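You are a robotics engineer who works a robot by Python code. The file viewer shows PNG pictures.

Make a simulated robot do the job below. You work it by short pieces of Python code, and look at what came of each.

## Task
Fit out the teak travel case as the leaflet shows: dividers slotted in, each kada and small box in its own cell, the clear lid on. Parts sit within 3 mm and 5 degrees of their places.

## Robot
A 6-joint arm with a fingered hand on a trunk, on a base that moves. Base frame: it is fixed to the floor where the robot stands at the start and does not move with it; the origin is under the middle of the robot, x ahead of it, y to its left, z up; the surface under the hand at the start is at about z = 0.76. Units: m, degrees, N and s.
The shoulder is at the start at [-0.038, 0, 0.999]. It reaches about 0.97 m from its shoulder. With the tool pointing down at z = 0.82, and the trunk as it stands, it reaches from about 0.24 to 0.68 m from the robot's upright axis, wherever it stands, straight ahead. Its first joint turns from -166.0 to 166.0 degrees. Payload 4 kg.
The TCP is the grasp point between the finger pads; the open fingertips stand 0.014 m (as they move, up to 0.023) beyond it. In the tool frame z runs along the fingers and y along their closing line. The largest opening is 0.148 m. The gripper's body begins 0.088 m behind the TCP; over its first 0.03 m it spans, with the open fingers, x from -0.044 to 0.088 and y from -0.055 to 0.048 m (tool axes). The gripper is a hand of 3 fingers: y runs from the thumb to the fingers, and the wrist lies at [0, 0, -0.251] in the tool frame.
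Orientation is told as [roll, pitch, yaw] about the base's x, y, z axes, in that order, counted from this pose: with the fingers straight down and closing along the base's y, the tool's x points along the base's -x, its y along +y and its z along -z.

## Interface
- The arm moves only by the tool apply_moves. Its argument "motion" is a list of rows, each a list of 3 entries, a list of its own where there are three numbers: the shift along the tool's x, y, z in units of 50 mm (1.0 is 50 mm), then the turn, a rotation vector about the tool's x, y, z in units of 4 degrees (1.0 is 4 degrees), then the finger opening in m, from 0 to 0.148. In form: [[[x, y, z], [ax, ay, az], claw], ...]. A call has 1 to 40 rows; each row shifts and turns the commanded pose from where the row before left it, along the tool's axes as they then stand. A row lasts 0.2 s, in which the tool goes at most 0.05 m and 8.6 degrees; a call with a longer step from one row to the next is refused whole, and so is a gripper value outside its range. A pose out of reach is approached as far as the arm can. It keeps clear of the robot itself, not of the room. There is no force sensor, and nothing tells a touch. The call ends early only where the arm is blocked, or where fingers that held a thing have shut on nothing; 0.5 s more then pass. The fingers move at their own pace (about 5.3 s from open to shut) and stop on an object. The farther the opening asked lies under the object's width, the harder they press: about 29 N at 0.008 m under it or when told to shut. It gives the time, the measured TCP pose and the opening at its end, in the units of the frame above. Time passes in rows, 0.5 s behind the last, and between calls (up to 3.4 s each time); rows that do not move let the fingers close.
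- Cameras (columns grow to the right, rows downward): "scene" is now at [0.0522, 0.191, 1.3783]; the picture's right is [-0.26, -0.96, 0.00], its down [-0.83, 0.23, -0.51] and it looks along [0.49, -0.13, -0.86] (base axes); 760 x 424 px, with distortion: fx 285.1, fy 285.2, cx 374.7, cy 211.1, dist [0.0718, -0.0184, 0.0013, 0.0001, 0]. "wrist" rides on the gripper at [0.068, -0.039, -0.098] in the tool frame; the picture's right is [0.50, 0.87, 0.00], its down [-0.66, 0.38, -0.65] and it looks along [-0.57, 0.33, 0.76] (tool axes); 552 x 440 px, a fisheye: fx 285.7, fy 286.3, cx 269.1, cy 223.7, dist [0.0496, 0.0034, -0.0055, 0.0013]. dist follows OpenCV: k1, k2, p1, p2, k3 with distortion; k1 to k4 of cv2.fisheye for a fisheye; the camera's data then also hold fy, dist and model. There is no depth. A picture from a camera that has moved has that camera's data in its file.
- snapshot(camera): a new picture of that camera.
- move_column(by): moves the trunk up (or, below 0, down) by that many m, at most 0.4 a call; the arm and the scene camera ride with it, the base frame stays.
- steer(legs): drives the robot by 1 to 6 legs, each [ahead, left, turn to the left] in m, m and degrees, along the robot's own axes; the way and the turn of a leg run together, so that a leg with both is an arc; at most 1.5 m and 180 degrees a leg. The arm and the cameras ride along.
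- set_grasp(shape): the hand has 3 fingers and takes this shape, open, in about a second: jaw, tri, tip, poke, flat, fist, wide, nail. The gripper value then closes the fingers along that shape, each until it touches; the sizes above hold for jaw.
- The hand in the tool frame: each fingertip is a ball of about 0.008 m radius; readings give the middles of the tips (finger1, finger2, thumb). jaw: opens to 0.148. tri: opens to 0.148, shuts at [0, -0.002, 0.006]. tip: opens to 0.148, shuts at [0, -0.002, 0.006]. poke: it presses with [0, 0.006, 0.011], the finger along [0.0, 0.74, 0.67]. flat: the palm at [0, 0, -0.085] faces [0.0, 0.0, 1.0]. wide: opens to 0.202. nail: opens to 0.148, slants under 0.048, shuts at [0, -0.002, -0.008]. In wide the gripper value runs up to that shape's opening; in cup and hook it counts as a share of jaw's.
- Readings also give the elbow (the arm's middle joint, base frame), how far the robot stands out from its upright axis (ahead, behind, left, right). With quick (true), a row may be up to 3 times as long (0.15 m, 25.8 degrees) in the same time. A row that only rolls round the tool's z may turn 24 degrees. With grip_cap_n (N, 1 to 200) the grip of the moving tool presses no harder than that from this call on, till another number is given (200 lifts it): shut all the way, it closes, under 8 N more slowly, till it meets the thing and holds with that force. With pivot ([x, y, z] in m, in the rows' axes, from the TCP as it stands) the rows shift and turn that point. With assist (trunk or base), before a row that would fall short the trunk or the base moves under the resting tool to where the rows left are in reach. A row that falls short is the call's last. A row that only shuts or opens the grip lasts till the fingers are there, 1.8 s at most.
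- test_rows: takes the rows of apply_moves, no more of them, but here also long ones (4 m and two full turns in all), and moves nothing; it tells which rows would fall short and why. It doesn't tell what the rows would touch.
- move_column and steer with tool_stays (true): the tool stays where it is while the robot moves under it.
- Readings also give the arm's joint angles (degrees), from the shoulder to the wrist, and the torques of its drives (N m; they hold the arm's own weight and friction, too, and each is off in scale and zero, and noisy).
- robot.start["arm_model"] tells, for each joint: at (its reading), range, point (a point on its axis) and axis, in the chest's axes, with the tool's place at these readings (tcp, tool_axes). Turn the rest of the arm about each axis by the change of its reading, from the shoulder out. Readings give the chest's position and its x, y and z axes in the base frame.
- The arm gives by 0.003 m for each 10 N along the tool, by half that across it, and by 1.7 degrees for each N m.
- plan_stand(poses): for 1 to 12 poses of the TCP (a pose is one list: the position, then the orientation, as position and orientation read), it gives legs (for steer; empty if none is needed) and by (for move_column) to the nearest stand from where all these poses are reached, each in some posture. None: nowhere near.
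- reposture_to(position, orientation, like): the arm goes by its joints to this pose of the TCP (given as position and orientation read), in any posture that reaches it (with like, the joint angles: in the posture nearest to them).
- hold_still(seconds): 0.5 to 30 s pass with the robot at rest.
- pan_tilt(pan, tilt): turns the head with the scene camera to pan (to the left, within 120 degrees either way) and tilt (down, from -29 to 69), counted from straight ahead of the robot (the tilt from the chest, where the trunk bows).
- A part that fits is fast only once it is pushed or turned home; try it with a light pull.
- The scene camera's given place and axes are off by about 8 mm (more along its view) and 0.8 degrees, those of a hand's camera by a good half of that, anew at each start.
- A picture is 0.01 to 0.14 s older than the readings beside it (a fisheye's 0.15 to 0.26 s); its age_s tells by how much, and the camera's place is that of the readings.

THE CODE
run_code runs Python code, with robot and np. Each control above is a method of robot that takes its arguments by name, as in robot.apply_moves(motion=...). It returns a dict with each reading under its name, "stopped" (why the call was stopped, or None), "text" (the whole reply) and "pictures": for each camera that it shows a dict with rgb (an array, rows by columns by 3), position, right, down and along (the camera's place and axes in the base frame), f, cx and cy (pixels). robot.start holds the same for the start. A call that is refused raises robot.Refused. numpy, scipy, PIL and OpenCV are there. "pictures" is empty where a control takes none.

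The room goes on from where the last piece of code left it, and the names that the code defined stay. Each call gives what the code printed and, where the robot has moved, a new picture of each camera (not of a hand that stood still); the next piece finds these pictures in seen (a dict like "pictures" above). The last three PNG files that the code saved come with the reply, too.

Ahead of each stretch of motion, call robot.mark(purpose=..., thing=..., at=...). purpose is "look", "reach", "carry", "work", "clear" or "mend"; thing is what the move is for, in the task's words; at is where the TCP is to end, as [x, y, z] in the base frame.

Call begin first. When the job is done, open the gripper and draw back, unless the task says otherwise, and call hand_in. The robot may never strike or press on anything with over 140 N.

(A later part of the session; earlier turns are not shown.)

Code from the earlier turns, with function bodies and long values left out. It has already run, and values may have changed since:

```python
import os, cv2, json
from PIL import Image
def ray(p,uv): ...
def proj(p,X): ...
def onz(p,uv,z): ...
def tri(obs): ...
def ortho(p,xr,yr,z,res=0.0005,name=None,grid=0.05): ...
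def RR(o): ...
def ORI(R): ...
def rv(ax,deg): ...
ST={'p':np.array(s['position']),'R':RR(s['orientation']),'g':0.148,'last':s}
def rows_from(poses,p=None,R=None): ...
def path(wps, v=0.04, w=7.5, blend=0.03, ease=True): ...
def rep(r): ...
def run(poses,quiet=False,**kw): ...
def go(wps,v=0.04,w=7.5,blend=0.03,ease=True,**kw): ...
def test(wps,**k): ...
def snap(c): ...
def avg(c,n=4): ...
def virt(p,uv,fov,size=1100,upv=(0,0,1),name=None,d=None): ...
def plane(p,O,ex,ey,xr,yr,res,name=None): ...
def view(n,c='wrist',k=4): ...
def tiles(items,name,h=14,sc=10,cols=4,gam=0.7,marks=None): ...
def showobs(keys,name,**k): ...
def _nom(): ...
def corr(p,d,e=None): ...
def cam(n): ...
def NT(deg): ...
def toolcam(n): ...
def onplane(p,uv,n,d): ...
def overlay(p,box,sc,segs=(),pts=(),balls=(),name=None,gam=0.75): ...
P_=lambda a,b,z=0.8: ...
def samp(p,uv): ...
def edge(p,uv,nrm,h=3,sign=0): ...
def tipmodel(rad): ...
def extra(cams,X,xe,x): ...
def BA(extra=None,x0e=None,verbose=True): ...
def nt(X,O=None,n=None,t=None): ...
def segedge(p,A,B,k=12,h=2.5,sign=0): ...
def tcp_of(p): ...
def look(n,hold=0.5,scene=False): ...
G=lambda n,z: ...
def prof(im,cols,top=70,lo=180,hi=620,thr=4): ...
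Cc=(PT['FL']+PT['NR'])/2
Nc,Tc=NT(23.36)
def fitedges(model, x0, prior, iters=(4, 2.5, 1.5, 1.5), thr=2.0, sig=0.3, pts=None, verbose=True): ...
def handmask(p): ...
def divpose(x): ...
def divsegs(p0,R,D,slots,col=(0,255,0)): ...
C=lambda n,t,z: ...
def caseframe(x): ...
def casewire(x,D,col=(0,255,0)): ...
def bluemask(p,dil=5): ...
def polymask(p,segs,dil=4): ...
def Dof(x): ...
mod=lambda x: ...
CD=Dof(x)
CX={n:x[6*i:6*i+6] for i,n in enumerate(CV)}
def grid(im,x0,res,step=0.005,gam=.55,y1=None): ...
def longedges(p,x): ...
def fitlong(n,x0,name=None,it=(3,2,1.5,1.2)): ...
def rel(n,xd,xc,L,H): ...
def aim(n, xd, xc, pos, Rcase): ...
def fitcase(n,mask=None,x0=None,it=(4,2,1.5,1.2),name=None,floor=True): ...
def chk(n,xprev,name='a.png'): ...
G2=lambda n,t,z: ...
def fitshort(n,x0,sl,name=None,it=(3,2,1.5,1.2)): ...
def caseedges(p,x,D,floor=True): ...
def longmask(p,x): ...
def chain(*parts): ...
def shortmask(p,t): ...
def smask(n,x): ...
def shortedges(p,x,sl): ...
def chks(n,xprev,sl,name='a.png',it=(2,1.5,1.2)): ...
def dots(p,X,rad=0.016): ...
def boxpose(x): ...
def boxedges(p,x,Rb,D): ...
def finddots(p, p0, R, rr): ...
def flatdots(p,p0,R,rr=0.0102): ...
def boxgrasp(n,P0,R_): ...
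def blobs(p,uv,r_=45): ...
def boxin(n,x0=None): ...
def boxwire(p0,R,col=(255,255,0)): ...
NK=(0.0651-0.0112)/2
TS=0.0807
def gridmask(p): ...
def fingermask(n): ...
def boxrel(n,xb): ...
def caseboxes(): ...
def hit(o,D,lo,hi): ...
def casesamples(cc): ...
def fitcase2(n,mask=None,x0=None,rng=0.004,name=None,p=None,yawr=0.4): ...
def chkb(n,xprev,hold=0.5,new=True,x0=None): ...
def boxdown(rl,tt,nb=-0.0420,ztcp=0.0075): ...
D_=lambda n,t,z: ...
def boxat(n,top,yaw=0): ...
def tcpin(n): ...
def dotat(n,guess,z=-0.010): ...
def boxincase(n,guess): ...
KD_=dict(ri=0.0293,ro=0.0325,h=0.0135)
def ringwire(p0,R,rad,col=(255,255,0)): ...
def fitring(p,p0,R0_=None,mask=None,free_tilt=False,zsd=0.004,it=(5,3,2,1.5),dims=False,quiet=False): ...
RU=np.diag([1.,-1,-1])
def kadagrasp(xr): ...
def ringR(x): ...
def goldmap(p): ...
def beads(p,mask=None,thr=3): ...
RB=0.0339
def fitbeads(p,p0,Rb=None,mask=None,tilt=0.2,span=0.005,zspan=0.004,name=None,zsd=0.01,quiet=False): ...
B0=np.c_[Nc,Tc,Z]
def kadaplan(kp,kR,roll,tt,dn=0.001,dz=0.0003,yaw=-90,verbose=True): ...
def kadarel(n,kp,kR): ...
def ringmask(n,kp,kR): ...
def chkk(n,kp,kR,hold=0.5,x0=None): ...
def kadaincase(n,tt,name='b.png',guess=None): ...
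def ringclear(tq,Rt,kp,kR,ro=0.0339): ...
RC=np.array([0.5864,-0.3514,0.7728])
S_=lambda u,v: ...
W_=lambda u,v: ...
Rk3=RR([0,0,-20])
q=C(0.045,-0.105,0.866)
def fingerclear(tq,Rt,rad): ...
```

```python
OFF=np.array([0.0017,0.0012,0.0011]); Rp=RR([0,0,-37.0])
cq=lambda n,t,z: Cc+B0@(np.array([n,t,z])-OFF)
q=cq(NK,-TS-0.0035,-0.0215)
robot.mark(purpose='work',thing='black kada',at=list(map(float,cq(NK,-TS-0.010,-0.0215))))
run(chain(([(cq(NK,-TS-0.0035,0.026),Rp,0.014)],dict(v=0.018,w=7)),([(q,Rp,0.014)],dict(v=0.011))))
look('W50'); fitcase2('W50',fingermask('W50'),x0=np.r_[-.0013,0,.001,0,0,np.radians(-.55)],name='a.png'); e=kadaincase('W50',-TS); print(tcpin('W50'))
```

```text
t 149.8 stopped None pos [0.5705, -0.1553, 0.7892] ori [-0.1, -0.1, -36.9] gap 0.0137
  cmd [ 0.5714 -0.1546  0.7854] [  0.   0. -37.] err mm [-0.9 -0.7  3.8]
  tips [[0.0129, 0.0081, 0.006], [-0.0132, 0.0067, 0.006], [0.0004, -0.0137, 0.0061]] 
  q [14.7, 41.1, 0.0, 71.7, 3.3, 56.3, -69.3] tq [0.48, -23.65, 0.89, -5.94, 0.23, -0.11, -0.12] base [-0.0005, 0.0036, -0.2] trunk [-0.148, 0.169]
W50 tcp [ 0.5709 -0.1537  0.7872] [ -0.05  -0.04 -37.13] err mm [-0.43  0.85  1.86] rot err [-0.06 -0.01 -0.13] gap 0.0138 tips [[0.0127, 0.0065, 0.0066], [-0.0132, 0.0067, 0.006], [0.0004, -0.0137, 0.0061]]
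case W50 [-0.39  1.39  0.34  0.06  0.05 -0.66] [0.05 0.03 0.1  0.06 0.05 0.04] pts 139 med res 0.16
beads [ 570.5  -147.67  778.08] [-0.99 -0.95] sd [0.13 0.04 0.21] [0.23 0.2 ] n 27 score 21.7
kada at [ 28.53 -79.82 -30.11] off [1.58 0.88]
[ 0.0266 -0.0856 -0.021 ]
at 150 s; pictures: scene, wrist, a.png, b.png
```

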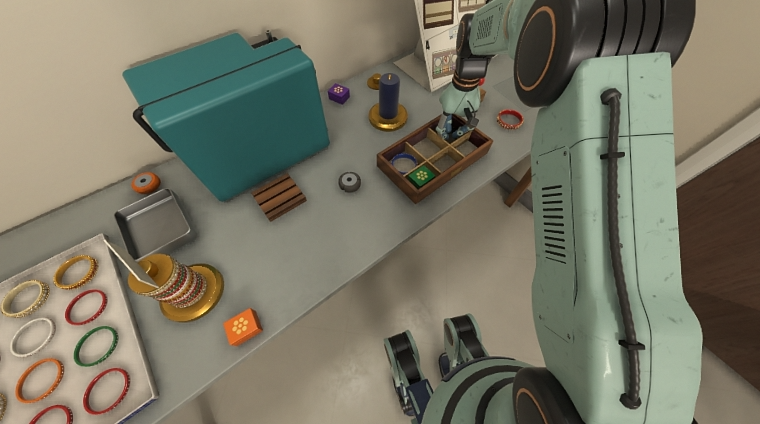

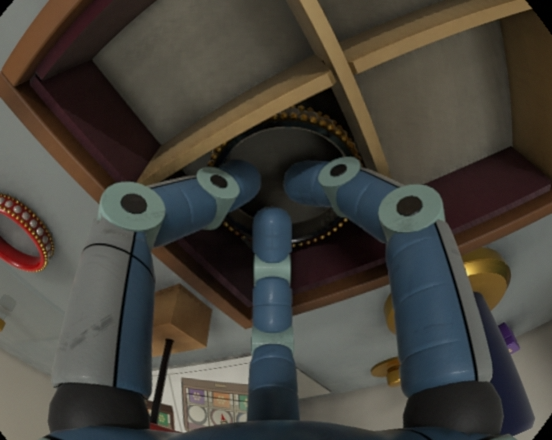

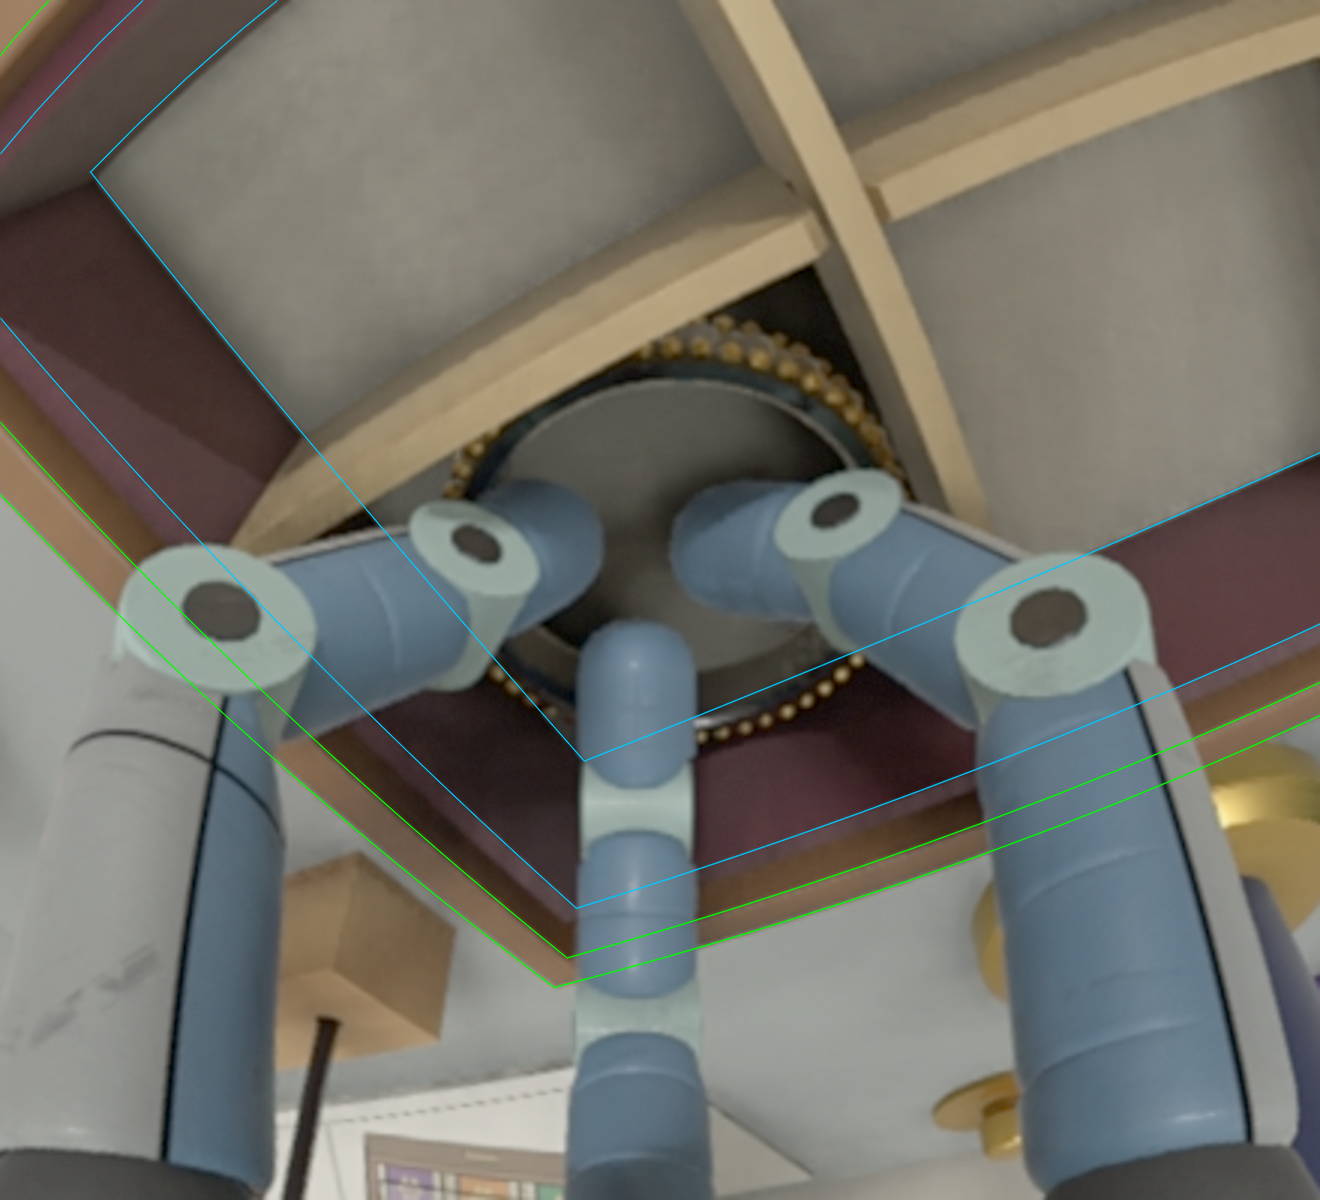

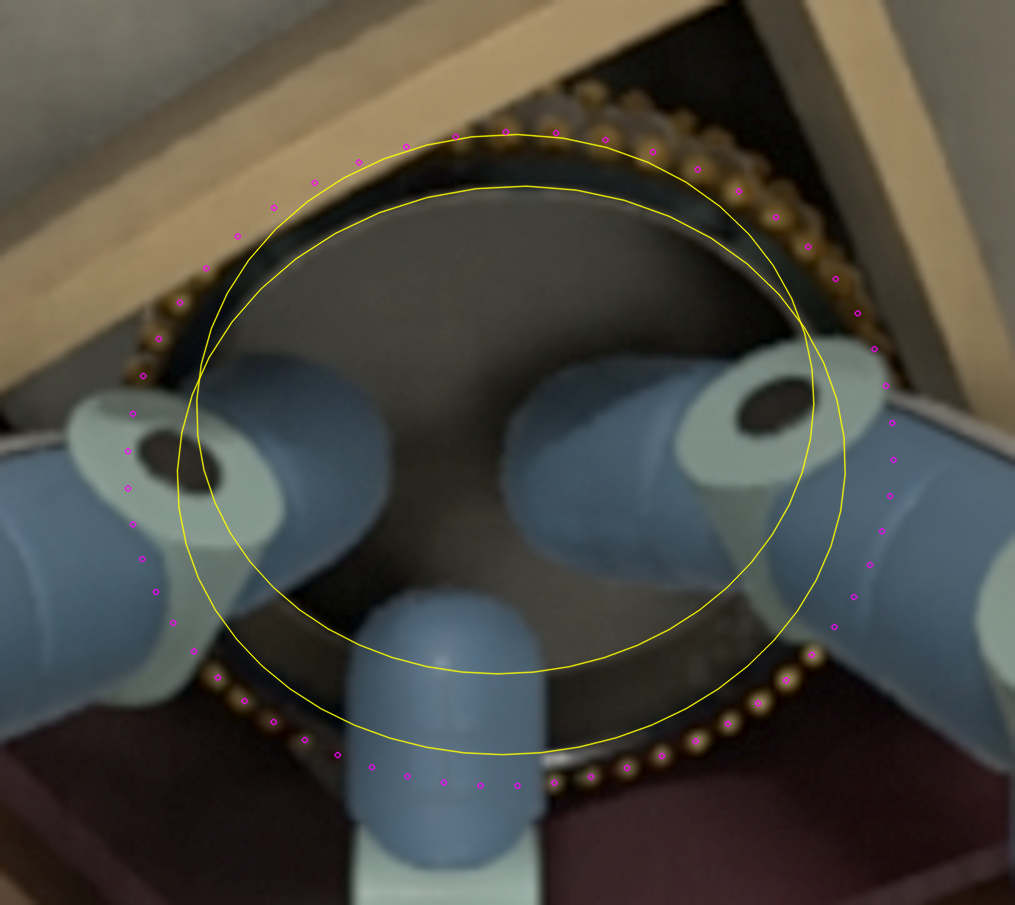

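```python
def kadaz(n,e,z=-0.028):
    O,B=caseframe(CX[n]); c=B.T@(cam(n)['position']-O); return e+(c-e)*(z-e[2])/(c[2]-e[2])
print((kadaz('W50',e)-[NK,-TS,0])*1000)
def topview(n,z,c,half=0.05,res=0.0001,name=None,ring=None,gam=.55):
    O,B=caseframe(CX[n]); im=plane(cam(n),O+B@np.array([c[0],c[1],z]),-B[:,1],B[:,0],(-half,half),(-half,half),res); im=(255*(im/255.)**gam).astype(np.uint8); k=half/res
    for a in(-.0382,.0382):
        cv2.line(im,(int(k+a/res),0),(int(k+a/res),int(2*k)),(0,255,0),1); cv2.line(im,(0,int(k+a/res)),(int(2*k),int(k+a/res)),(0,255,0),1)
    if ring: cv2.circle(im,(int(k),int(k)),int(ring/res),(255,0,255),1,cv2.LINE_AA)
    if name: Image.fromarray(im).save(name)
    return im
print(RB,KD_,CD)
Image.fromarray(np.hstack([topview(n,-0.0063,(NK,-TS),res=.000125) for n in('W49','W50')])).save('a.png')
Image.fromarray(np.hstack([topview(n,-0.028,(NK,-TS),res=.000125,ring=RB) for n in('W49','W50')])).save('b.png')
```

```text
[  0.2614   1.4809 -28.    ]
0.0339 {'ri': 0.0295, 'ro': 0.0325, 'h': 0.013} {'L': 0.131, 'W': np.float64(0.07711836406069453), 'w': np.float64(0.007835416972725434), 'l': np.float64(0.004218128974839207), 'h1': 0.0063, 'hf': np.float64(0.040158235646890104), 'ht': 0.049, 'ns': -0.0132, 'ts': 0.0405, 'sw': 0.0046}
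at 150 s; pictures: a.png, b.png
```

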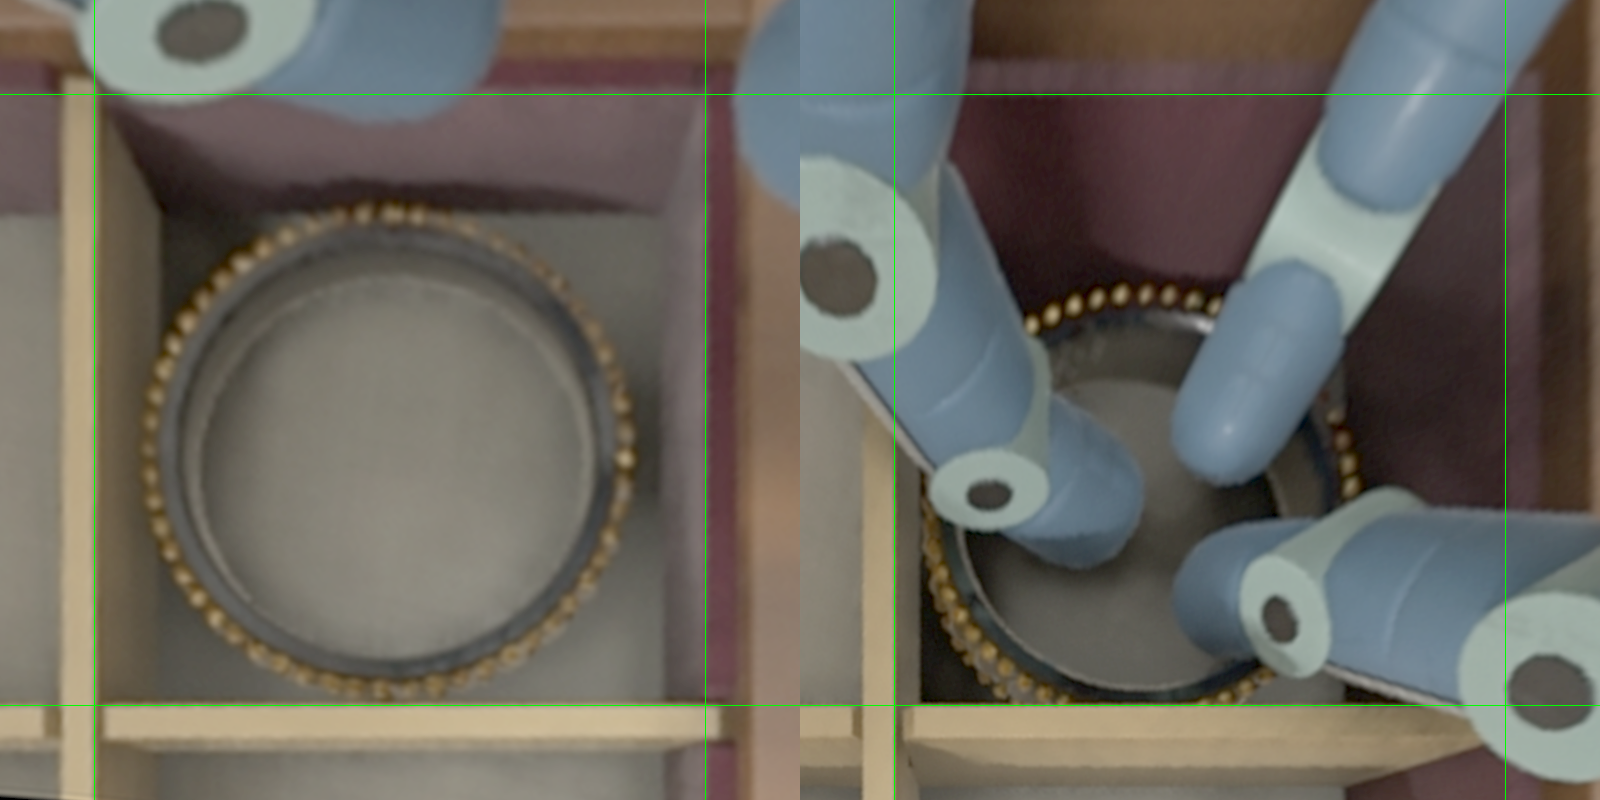

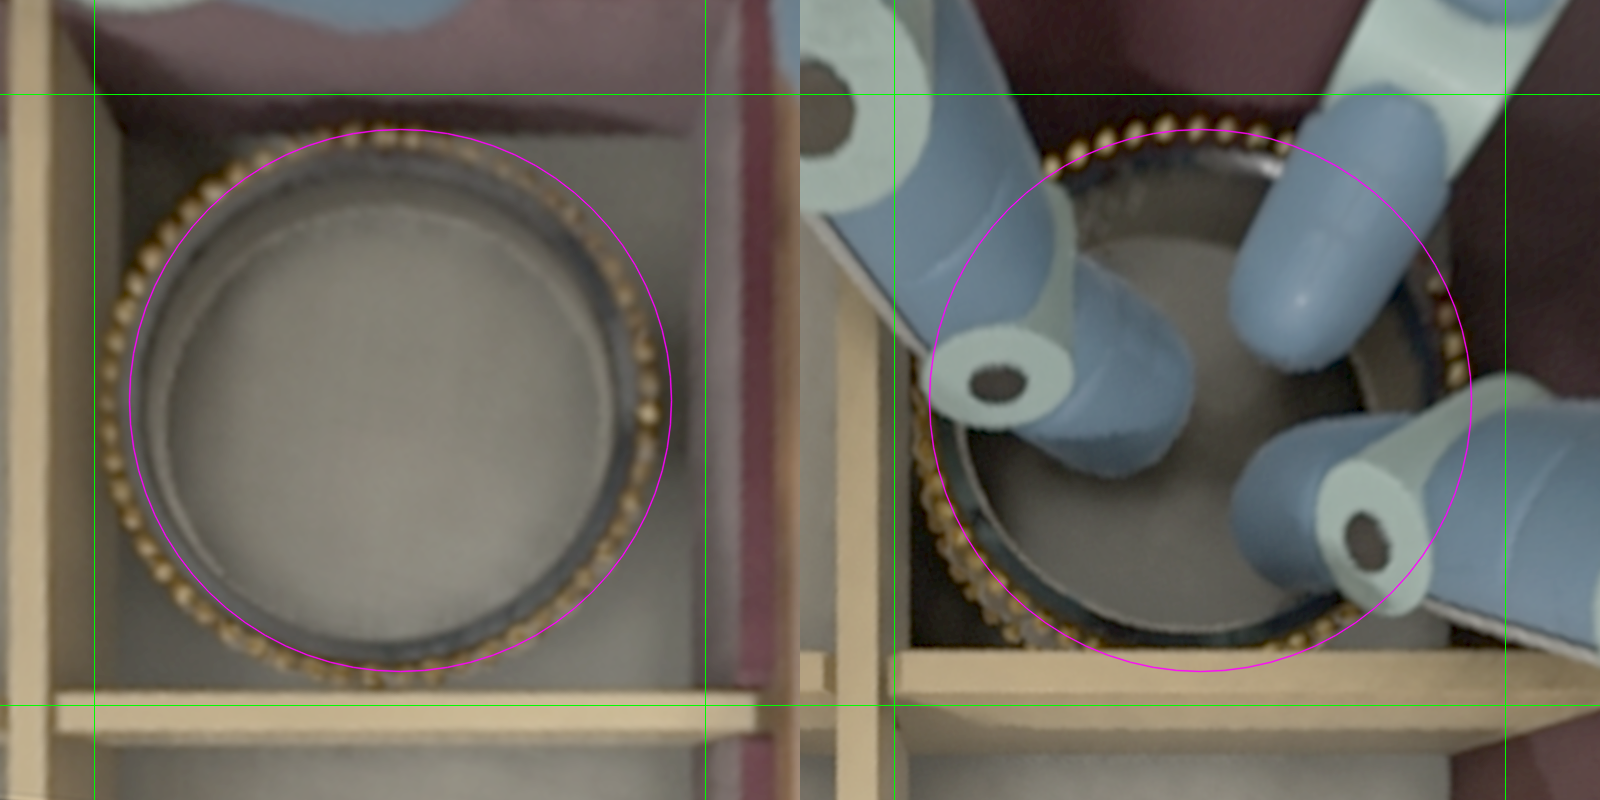

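```python
q=ST['p']+B0@np.array([0,-0.0017,0])
run([((q+ST['p'])/2,Rp,0.014),(q,Rp,0.014)])
look('W51'); fitcase2('W51',fingermask('W51'),x0=CX['W50']); e=kadaincase('W51',-TS,name=None); print(tcpin('W51'),(kadaz('W51',e)-[NK,-TS,0])*1000)
Image.fromarray(np.hstack([topview(n,-0.028,(NK,-TS),res=.000125,ring=RB) for n in('W50','W51')])).save('b.png')
```

```text
t 151.2 stopped None pos [0.5708, -0.157, 0.7882] ori [-0.1, -0.1, -36.9] gap 0.0135
  cmd [ 0.572  -0.1561  0.7854] [  0.   0. -37.] err mm [-1.2 -0.9  2.8]
  tips [[0.0141, 0.0073, 0.0065], [-0.0132, 0.0067, 0.006], [0.0004, -0.0137, 0.0061]] 
  q [14.8, 41.3, 0.0, 71.3, 3.3, 56.4, -69.4] tq [0.3, -24.08, 0.86, -6.9, 0.04, -0.34, -0.1] base [-0.0005, 0.0036, -0.2] trunk [-0.148, 0.169]
W51 tcp [ 0.5705 -0.1554  0.7876] [ -0.11  -0.22 -37.01] err mm [-1.5   0.7   2.23] rot err [-0.22 -0.11 -0.01] gap 0.0129 tips [[0.0126, 0.0079, 0.0066], [-0.0132, 0.0067, 0.006], [0.0004, -0.0137, 0.0061]]
case W51 [-1.83  0.95  0.6   0.24 -0.07 -0.46] [0.05 0.03 0.12 0.07 0.06 0.04] pts 137 med res 0.16
beads [ 570.74 -149.06  778.8 ] [-1.12 -1.  ] sd [0.11 0.04 0.18] [0.21 0.2 ] n 29 score 23.3
kada at [ 29.29 -80.93 -29.46] off [ 2.34 -0.23]
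[ 0.0266 -0.0867 -0.0206] [  1.4198   0.1939 -28.    ]
at 152 s; pictures: scene, wrist, b.png
```

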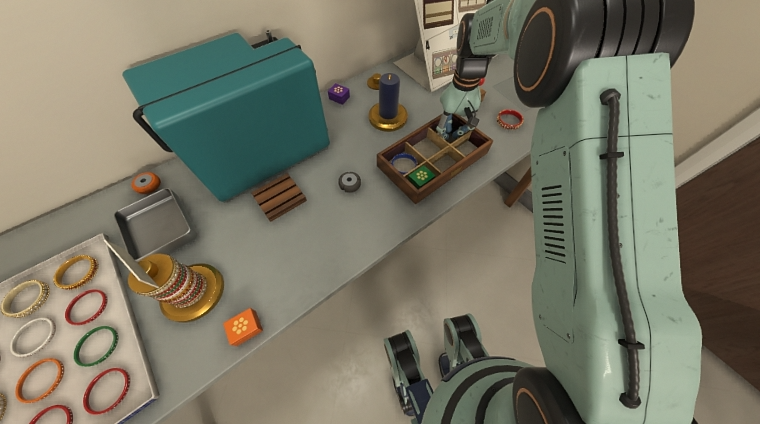

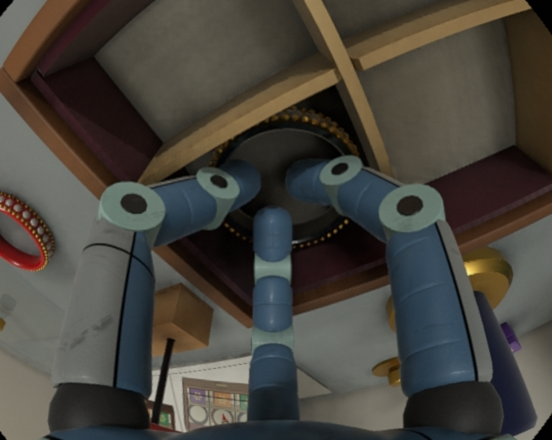

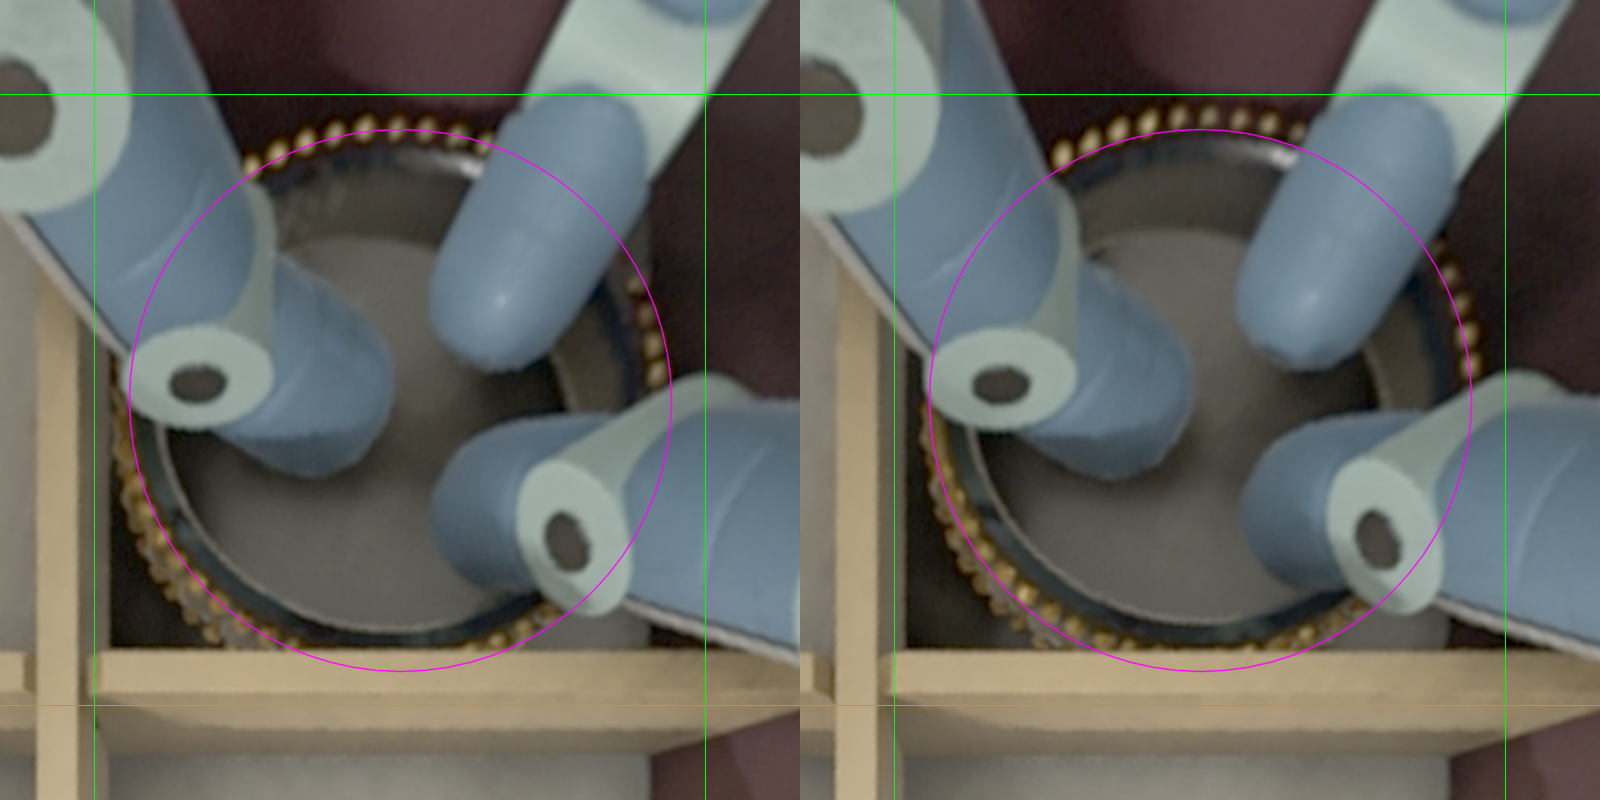

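```python
qh=np.r_[RC[:2],0.798]+0.0335*Rk3[:,1]
robot.mark(purpose='reach',thing='red kada',at=list(map(float,np.r_[qh[:2],0.775])))
p0=ST['p']
run(chain([(p0+B0@np.array([0,0.0012,0.004]),Rp,0.014),(p0+B0@np.array([0,0.002,0.015]),Rp,0.014)],
  ([(np.r_[(p0+0.002*Tc)[:2],0.85],Rp,0.015),([0.556,-0.255,0.85],RR([0,0,-27]),0.022),([0.588,-0.323,0.825],Rk3,0.025),(qh,Rk3,0.025)],dict(v=0.03,blend=0.022))))
look('W52'); kp,kR=fitbeads(toolcam('W52'),[0,-0.0335,0.026],RU,tilt=0.02,name='b.png'); g=kadagrasp(kp); print(g,g-ST['p'])
```

```text
t 154.7 stopped None pos [0.597, -0.3202, 0.8002] ori [0.1, -0.2, -19.9] gap 0.0226
  cmd [ 0.5979 -0.3199  0.798 ] [  0.   0. -20.] err mm [-0.9 -0.3  2.2]
  tips [[0.0182, 0.0096, 0.0056], [-0.0175, 0.0099, 0.0062], [-0.0005, -0.0199, 0.0055]] 
  q [27.6, 59.9, 0.0, 33.1, 5.5, 76.8, -98.5] tq [1.98, -27.33, 0.58, -7.41, 0.0, -0.15, -0.04] base [-0.0005, 0.0036, -0.2] trunk [-0.148, 0.169]
W52 tcp [ 0.5975 -0.3186  0.7996] [  0.1   -0.24 -19.86] err mm [-0.41  1.3   1.56] rot err [ 0.02 -0.26  0.14] gap 0.0226 tips [[0.0182, 0.0096, 0.0056], [-0.0175, 0.0099, 0.0062], [-0.0005, -0.0199, 0.0055]]
beads [ -0.94 -31.71  27.89] [0.29 0.58] sd [0.06 0.03 0.13] [0.18 0.23] n 45 score 38.6
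[ 0.5994 -0.3186  0.7733] [ 0.0015  0.0014 -0.0247]
at 155 s; pictures: scene, wrist, b.png
```

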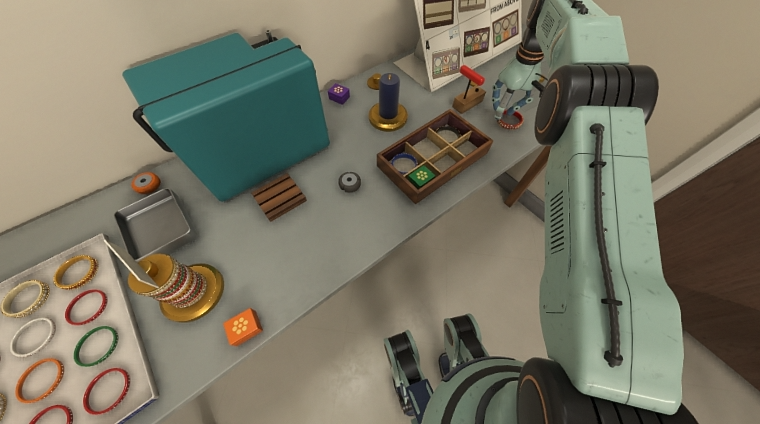

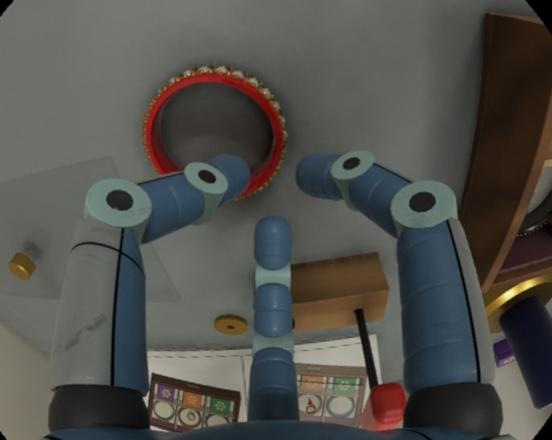

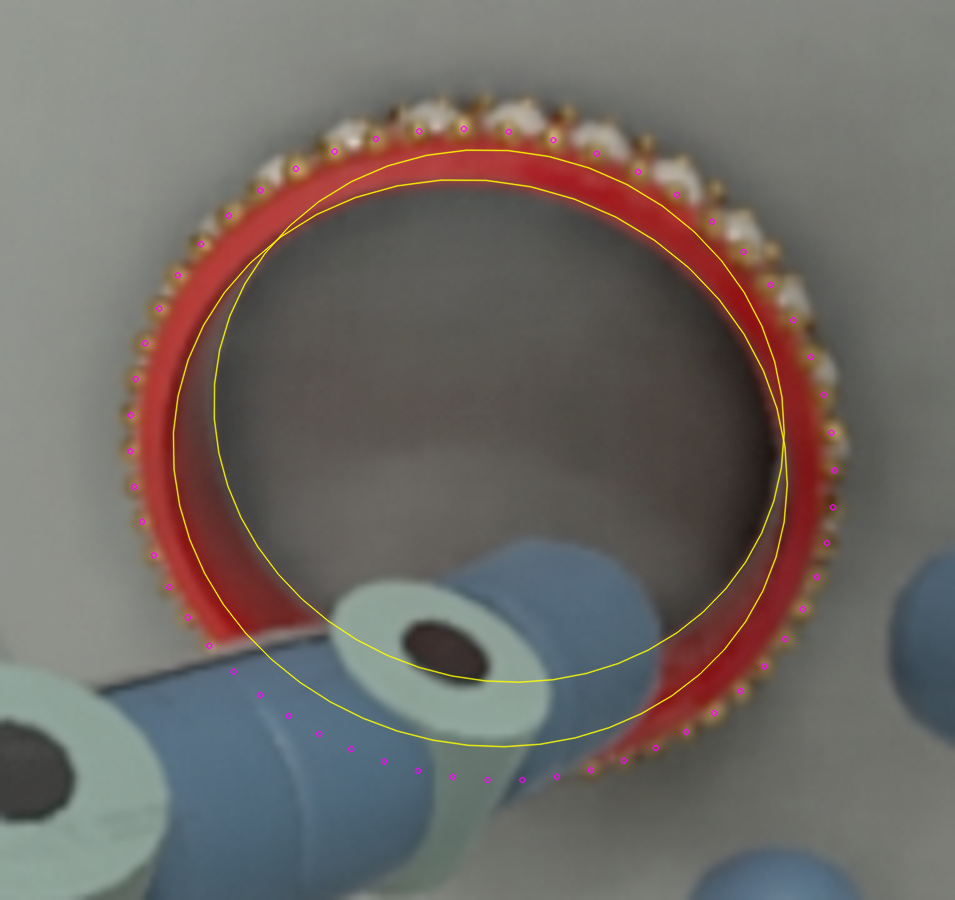

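```python
g=g+[0,0,0.0004]
Rl=RR([25,0,-67.1]); qc=cq(0.0545,0.0005,0.044)
wp=[(g+[-0.002,-0.002,0.03],Rk3,0.0),([0.565,-0.30,0.858],RR([2,0,-26]),0.0),([0.548,-0.22,0.874],RR([10,0,-42]),0.0),(qc+[0,0,0.022],Rl,0.0),(qc,Rl,0.0)]
tx=robot.test_rows(motion=rows_from(chain(([(g,Rk3,0.025)],dict(v=0.009)),(wp,dict(v=0.028,w=6)))))['text']; print(tx)
if tx.startswith('every'):
    go([(g,Rk3,0.023)],v=0.009)
    r=run([(g,Rk3,0.0),(g,Rk3,0.0)],grip_cap_n=10)
    look('W53',0.5); kp,kR=fitbeads(toolcam('W53'),[0,-0.035,0.0035],RU,tilt=0.06,name='b.png')
```

```text
every row is in reach
fingertips at the last pose, as now bent (base frame): [[0.566, -0.045, 0.851], [0.58, -0.077, 0.852], [0.548, -0.072, 0.839]]
t 156.4 stopped None pos [0.5997, -0.3183, 0.777] ori [0.1, -0.2, -19.9] gap 0.0213
  cmd [ 0.5994 -0.3186  0.7737] [  0.   0. -20.] err mm [0.3 0.3 3.3]
  tips [[0.0175, 0.0096, 0.0056], [-0.0175, 0.0099, 0.0062], [0.0004, -0.0191, 0.0055]] 
  q [27.3, 61.7, 0.0, 33.3, 5.5, 74.8, -98.4] tq [1.58, -27.61, 0.97, -7.35, 0.04, -0.09, -0.06] base [-0.0005, 0.0036, -0.2] trunk [-0.148, 0.169]
t 157.8 stopped None pos [0.5995, -0.3182, 0.7765] ori [0.1, -0.2, -19.9] gap 0.0048
  cmd [ 0.5994 -0.3186  0.7737] [  0.   0. -20.] err mm [0.1 0.4 2.8]
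  tips [[0.0076, 0.0051, 0.005], [-0.006, 0.0052, 0.0046], [0.0001, -0.0101, 0.0063]] 
  q [27.3, 61.6, 0.0, 33.4, 5.5, 74.7, -98.4] tq [2.22, -27.58, 1.26, -7.72, 0.08, -0.06, -0.1] base [-0.0005, 0.0036, -0.2] trunk [-0.148, 0.169]
W53 tcp [ 0.5988 -0.3182  0.776 ] [  0.08  -0.35 -19.81] err mm [-0.56  0.32  2.26] rot err [-0.04 -0.35  0.19] gap 0.0049 tips [[0.0076, 0.0051, 0.005], [-0.006, 0.0052, 0.0046], [0.0001, -0.0101, 0.0063]]
beads [ -0.97 -33.43   3.74] [-0.39  1.15] sd [0.06 0.03 0.1 ] [0.15 0.21] n 38 score 33.5
at 158 s; pictures: scene, wrist, b.png
```

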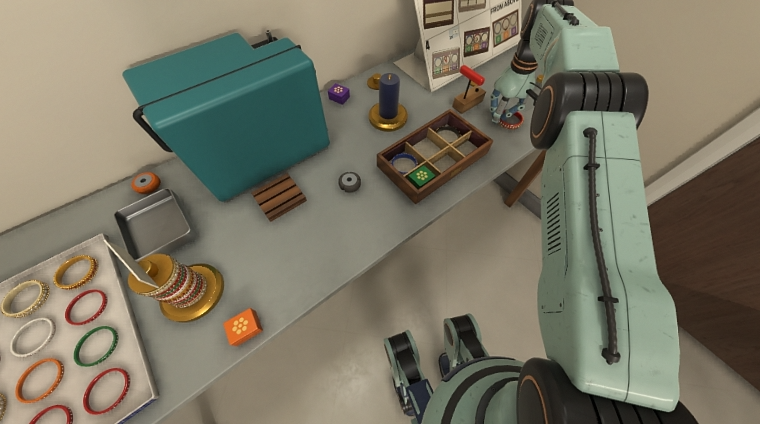

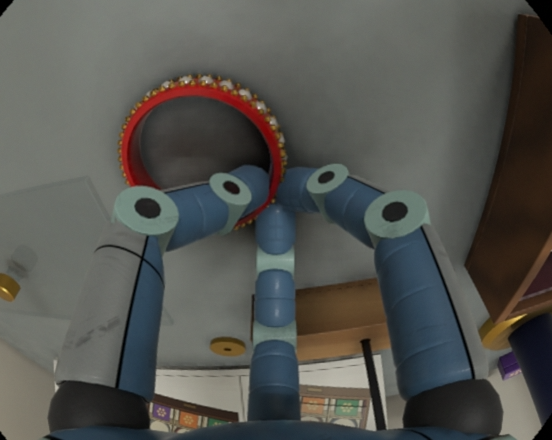

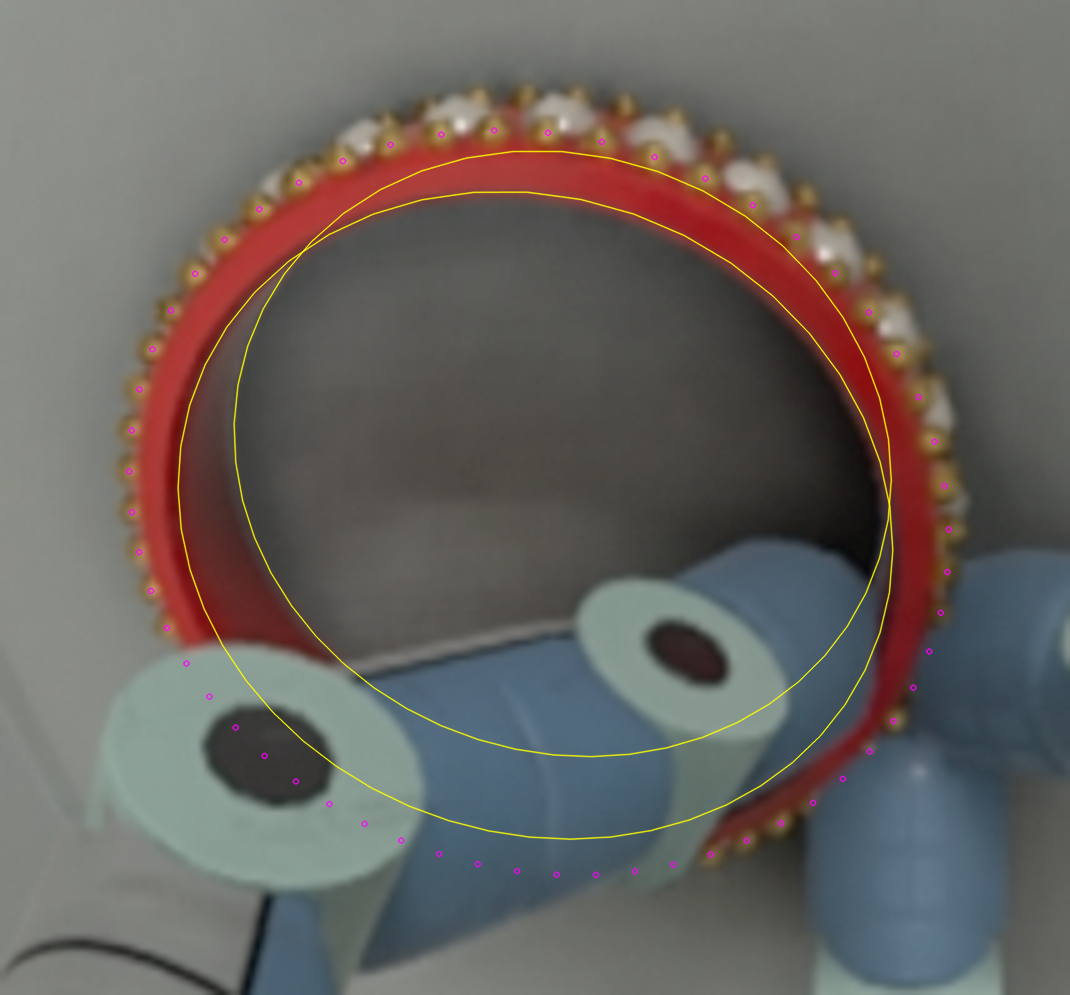

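```python
robot.mark(purpose='carry',thing='red kada',at=list(map(float,cq(0.049,0,0.007))))
run(chain([(g+[0,0,0.004],Rk3,0.0)],(wp,dict(v=0.028,w=6,blend=0.02))))
kp,kR,(tq0,Rt0)=chkk('W54',kp,kR,hold=0.7,x0=np.r_[-.0013,0.0005,.001,0,0,np.radians(-.55)])
ringclear(tq0,Rt0,kp,kR)
for roll in [25,27,28]:
    tq,Rt=kadaplan(kp,kR,roll,0,dn=0.004,dz=0); ringclear(tq,Rt,kp,kR)
eb=kadaincase('W54',TS,name='b.png'); print(kadaz('W54',eb)-[NK,TS,0])
```

```text
t 162.0 stopped None pos [0.5631, -0.0651, 0.8523] ori [24.8, 0.0, -67.1] gap 0.0048
  cmd [ 0.5631 -0.0659  0.8509] [ 25.    0.  -67.1] err mm [0.  0.8 1.4]
  tips [[0.0075, 0.0034, 0.0049], [-0.0073, 0.0032, 0.0049], [0.0001, -0.0115, 0.0064]] 
  q [12.6, 22.3, 0.0, 100.3, 34.4, 29.9, -62.5] tq [0.23, -19.87, 0.98, -6.35, 0.41, -0.29, -0.13] base [-0.0005, 0.0036, -0.2] trunk [-0.148, 0.169]
W54 tcp [ 0.5633 -0.0659  0.8518] [ 24.89   0.02 -67.03] err mm [ 0.22 -0.04  0.92] rot err [-0.02  0.11  0.07] gap 0.0045 tips [[0.0075, 0.0034, 0.0049], [-0.0073, 0.0032, 0.0049], [0.0001, -0.0115, 0.0064]]
beads [ -1.22 -35.12   6.59] [-4.81  0.26] sd [0.06 0.03 0.11] [0.17 0.22] n 38 score 31.4
case W54 [-0.58 -0.38  0.85 -0.   -0.39 -0.42] [0.05 0.04 0.08 0.05 0.07 0.04] pts 174 med res 0.17
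tcp [53.86 -0.05 42.61] top centre [24.64 -1.28 22.05] low edge [ 2.3  -0.2  -5.35] tilt 29.7
roll 25 ring tilt 30.2 tcp [49.1  1.7  8.2] finger clearance [5.8 3.7 3. ]
   right short 4.8 [ 26.1 -33.7 -22.8]
   left short 4.1 [ 20.4  34.4 -13.3]
   long 2.0 [ -9.2   0.5 -29.6]
roll 27 ring tilt 32.2 tcp [47.4  1.8 10. ] finger clearance [8.1 6.2 5.7]
   right short 4.8 [ 25.5 -33.7 -21.8]
   left short 4.1 [ 19.5  34.4 -12.6]
   long 1.6 [ -9.6   0.5 -29.9]
roll 28 ring tilt 33.2 tcp [46.5  1.8 10.9] finger clearance [9.2 7.5 7. ]
   right short 4.9 [ 25.2 -33.6 -21.3]
   left short 4.1 [ 19.   34.4 -12.2]
   long 1.4 [ -9.8   0.5 -30. ]
beads [508.87  -3.79 780.7 ] [0.56 0.11] sd [0.24 0.08 0.98] [0.79 1.04] n 20 score 17.8
kada at [ 27.48  78.39 -28.29] off [ 0.53 -2.31]
[ 0.0004 -0.0023 -0.028 ]
at 163 s; pictures: scene, wrist, a.png, b.png
```

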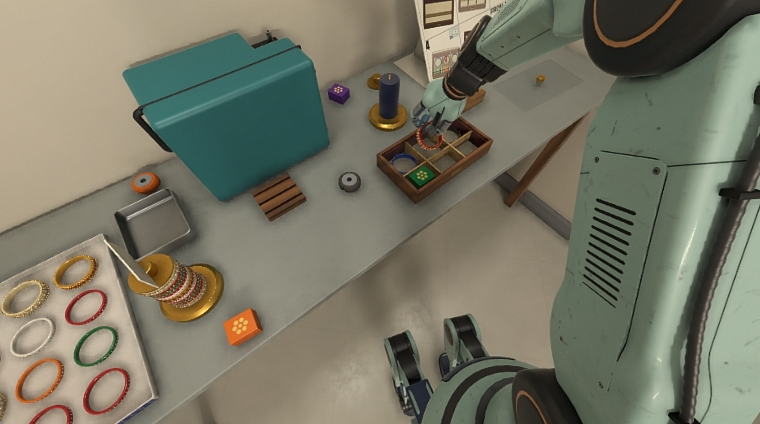

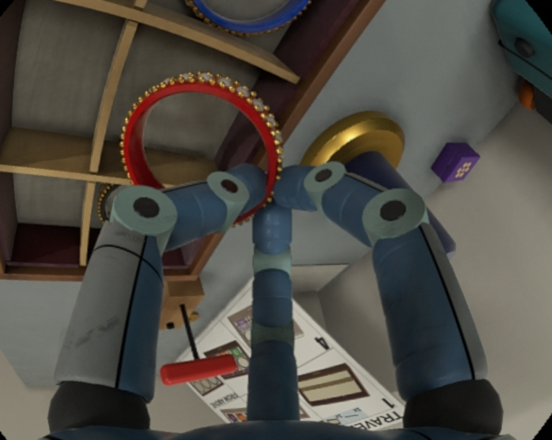

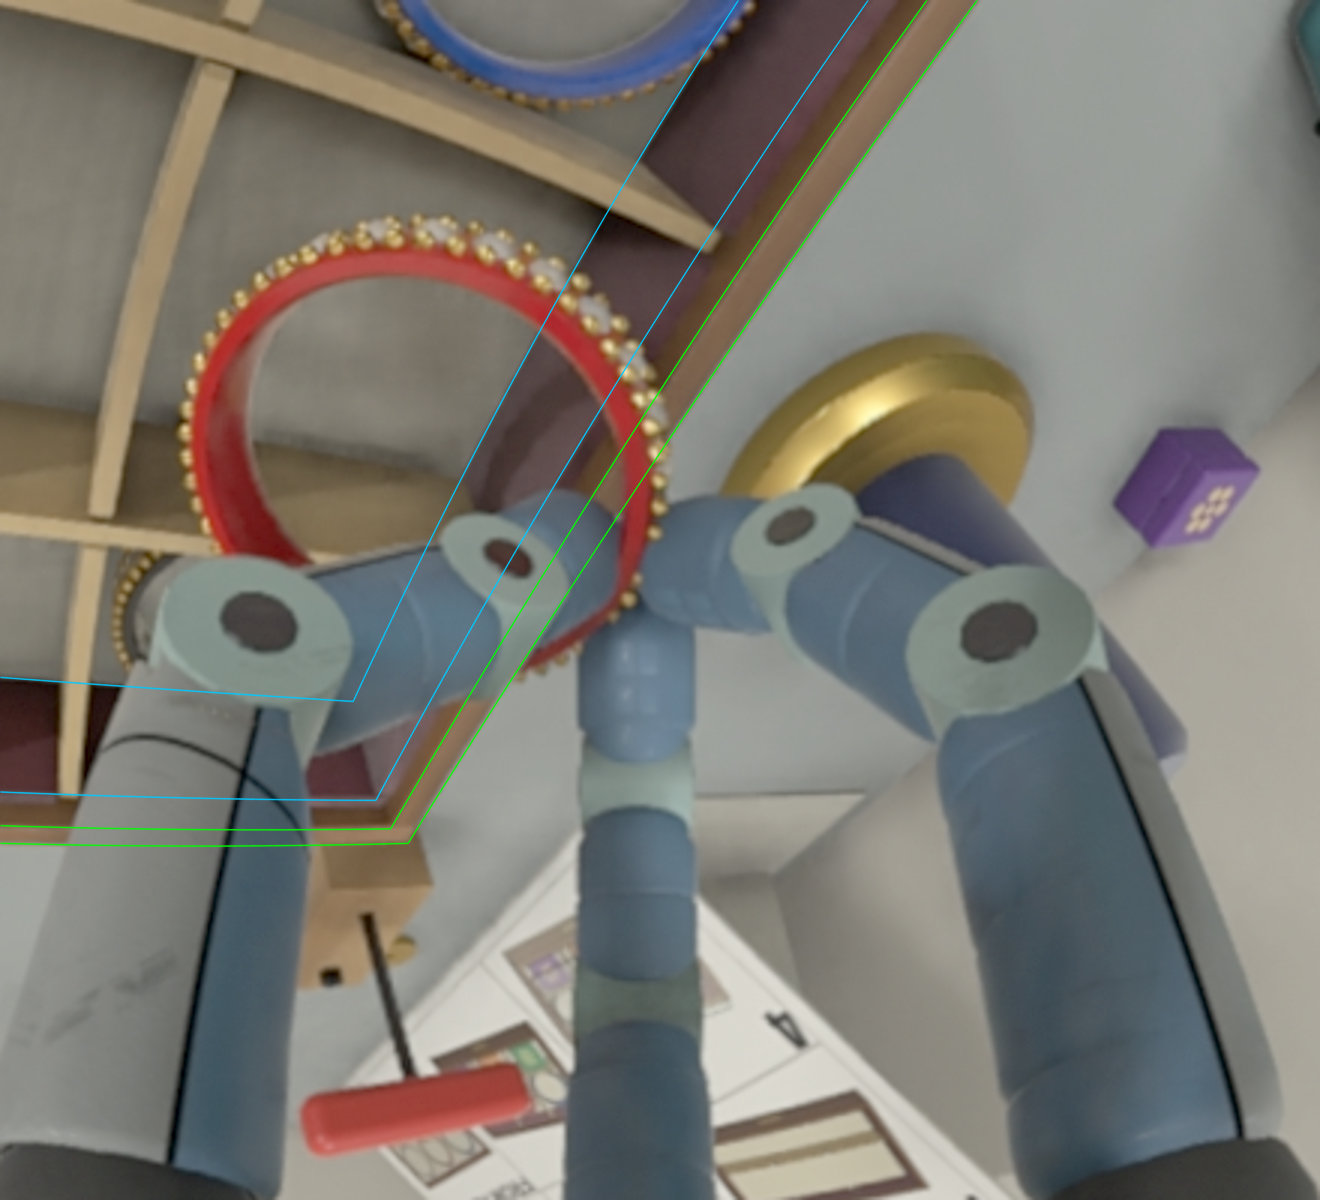

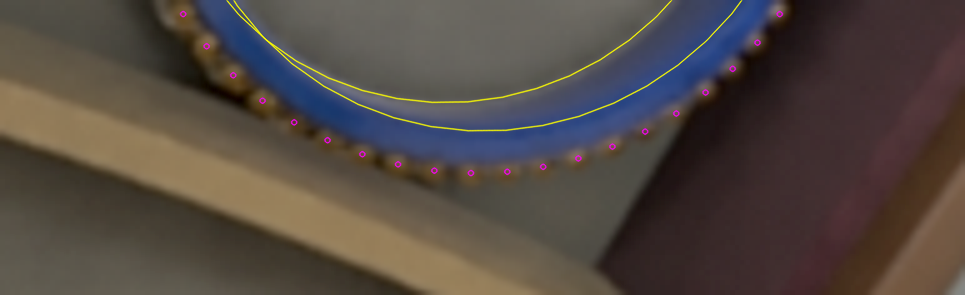

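```python
tq,Rt=kadaplan(kp,kR,23.7,-0.0006,dn=0.0042,dz=0.0002); ringclear(tq,Rt,kp,kR)
q=ST['p']+B0@(tq-tq0); R=B0@Rt@Rt0.T@B0.T@ST['R']
print(q,ORI(R))
qm=q+B0@np.array([0.0018,0,0.009])
go([(qm,R,0.0),(q,R,0.0)],v=0.006,w=1.5,blend=0.003)
kp,kR,(tq0,Rt0)=chkk('W55',kp,kR,x0=CX['W54']*[1,1,1,0,0,1])
ringclear(tq0,Rt0,kp,kR)
```

```text
roll 23.7 ring tilt 28.9 tcp [50.4  1.1  7.3] finger clearance [4.3 2.1 1.3]
   right short 4.2 [ 26.7 -34.3 -23.2]
   left short 4.7 [ 21.2  33.8 -13.6]
   long 2.4 [ -8.8  -0.1 -29.3]
[ 0.5594 -0.0662  0.8155] [ 24.2     -0.0311 -67.1284]
t 164.5 stopped None pos [0.5584, -0.0663, 0.8167] ori [24.1, -0.1, -67.1] gap 0.0045
  cmd [ 0.5594 -0.0662  0.8155] [ 24.2     -0.0311 -67.1284] err mm [-1.  -0.1  1.2]
  tips [[0.0075, 0.0034, 0.0049], [-0.0073, 0.0032, 0.0049], [0.0001, -0.0115, 0.0064]] 
  q [12.5, 25.4, 0.0, 101.5, 37.7, 26.6, -66.6] tq [0.39, -19.29, 0.87, -5.9, 0.29, -0.25, -0.13] base [-0.0005, 0.0036, -0.2] trunk [-0.148, 0.169]
W55 tcp [ 0.5584 -0.0667  0.8165] [ 24.12  -0.02 -67.07] err mm [-1.04 -0.56  0.98] rot err [-0.02  0.08  0.06] gap 0.0045 tips [[0.0075, 0.0034, 0.0049], [-0.0073, 0.0032, 0.0049], [0.0001, -0.0115, 0.0064]]
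beads [ -1.3  -34.95   6.76] [-0.18 -0.06] sd [0.07 0.04 0.12] [0.17 0.23] n 38 score 27.5
case W55 [-1.52  0.53  0.7   0.09 -0.19 -0.5 ] [0.04 0.03 0.06 0.04 0.05 0.03] pts 140 med res 0.19
tcp [49.71  0.3   7.68] top centre [ 20.51  -1.07 -12.67] low edge [ -2.     0.06 -39.91] tilt 29.3
   right short 3.2 [ 26.4 -35.3 -23. ]
   left short 5.7 [ 20.8  32.8 -13.5]
   long 2.2 [ -9.   -1.2 -29.3]
at 165 s; pictures: scene, wrist, a.png
```

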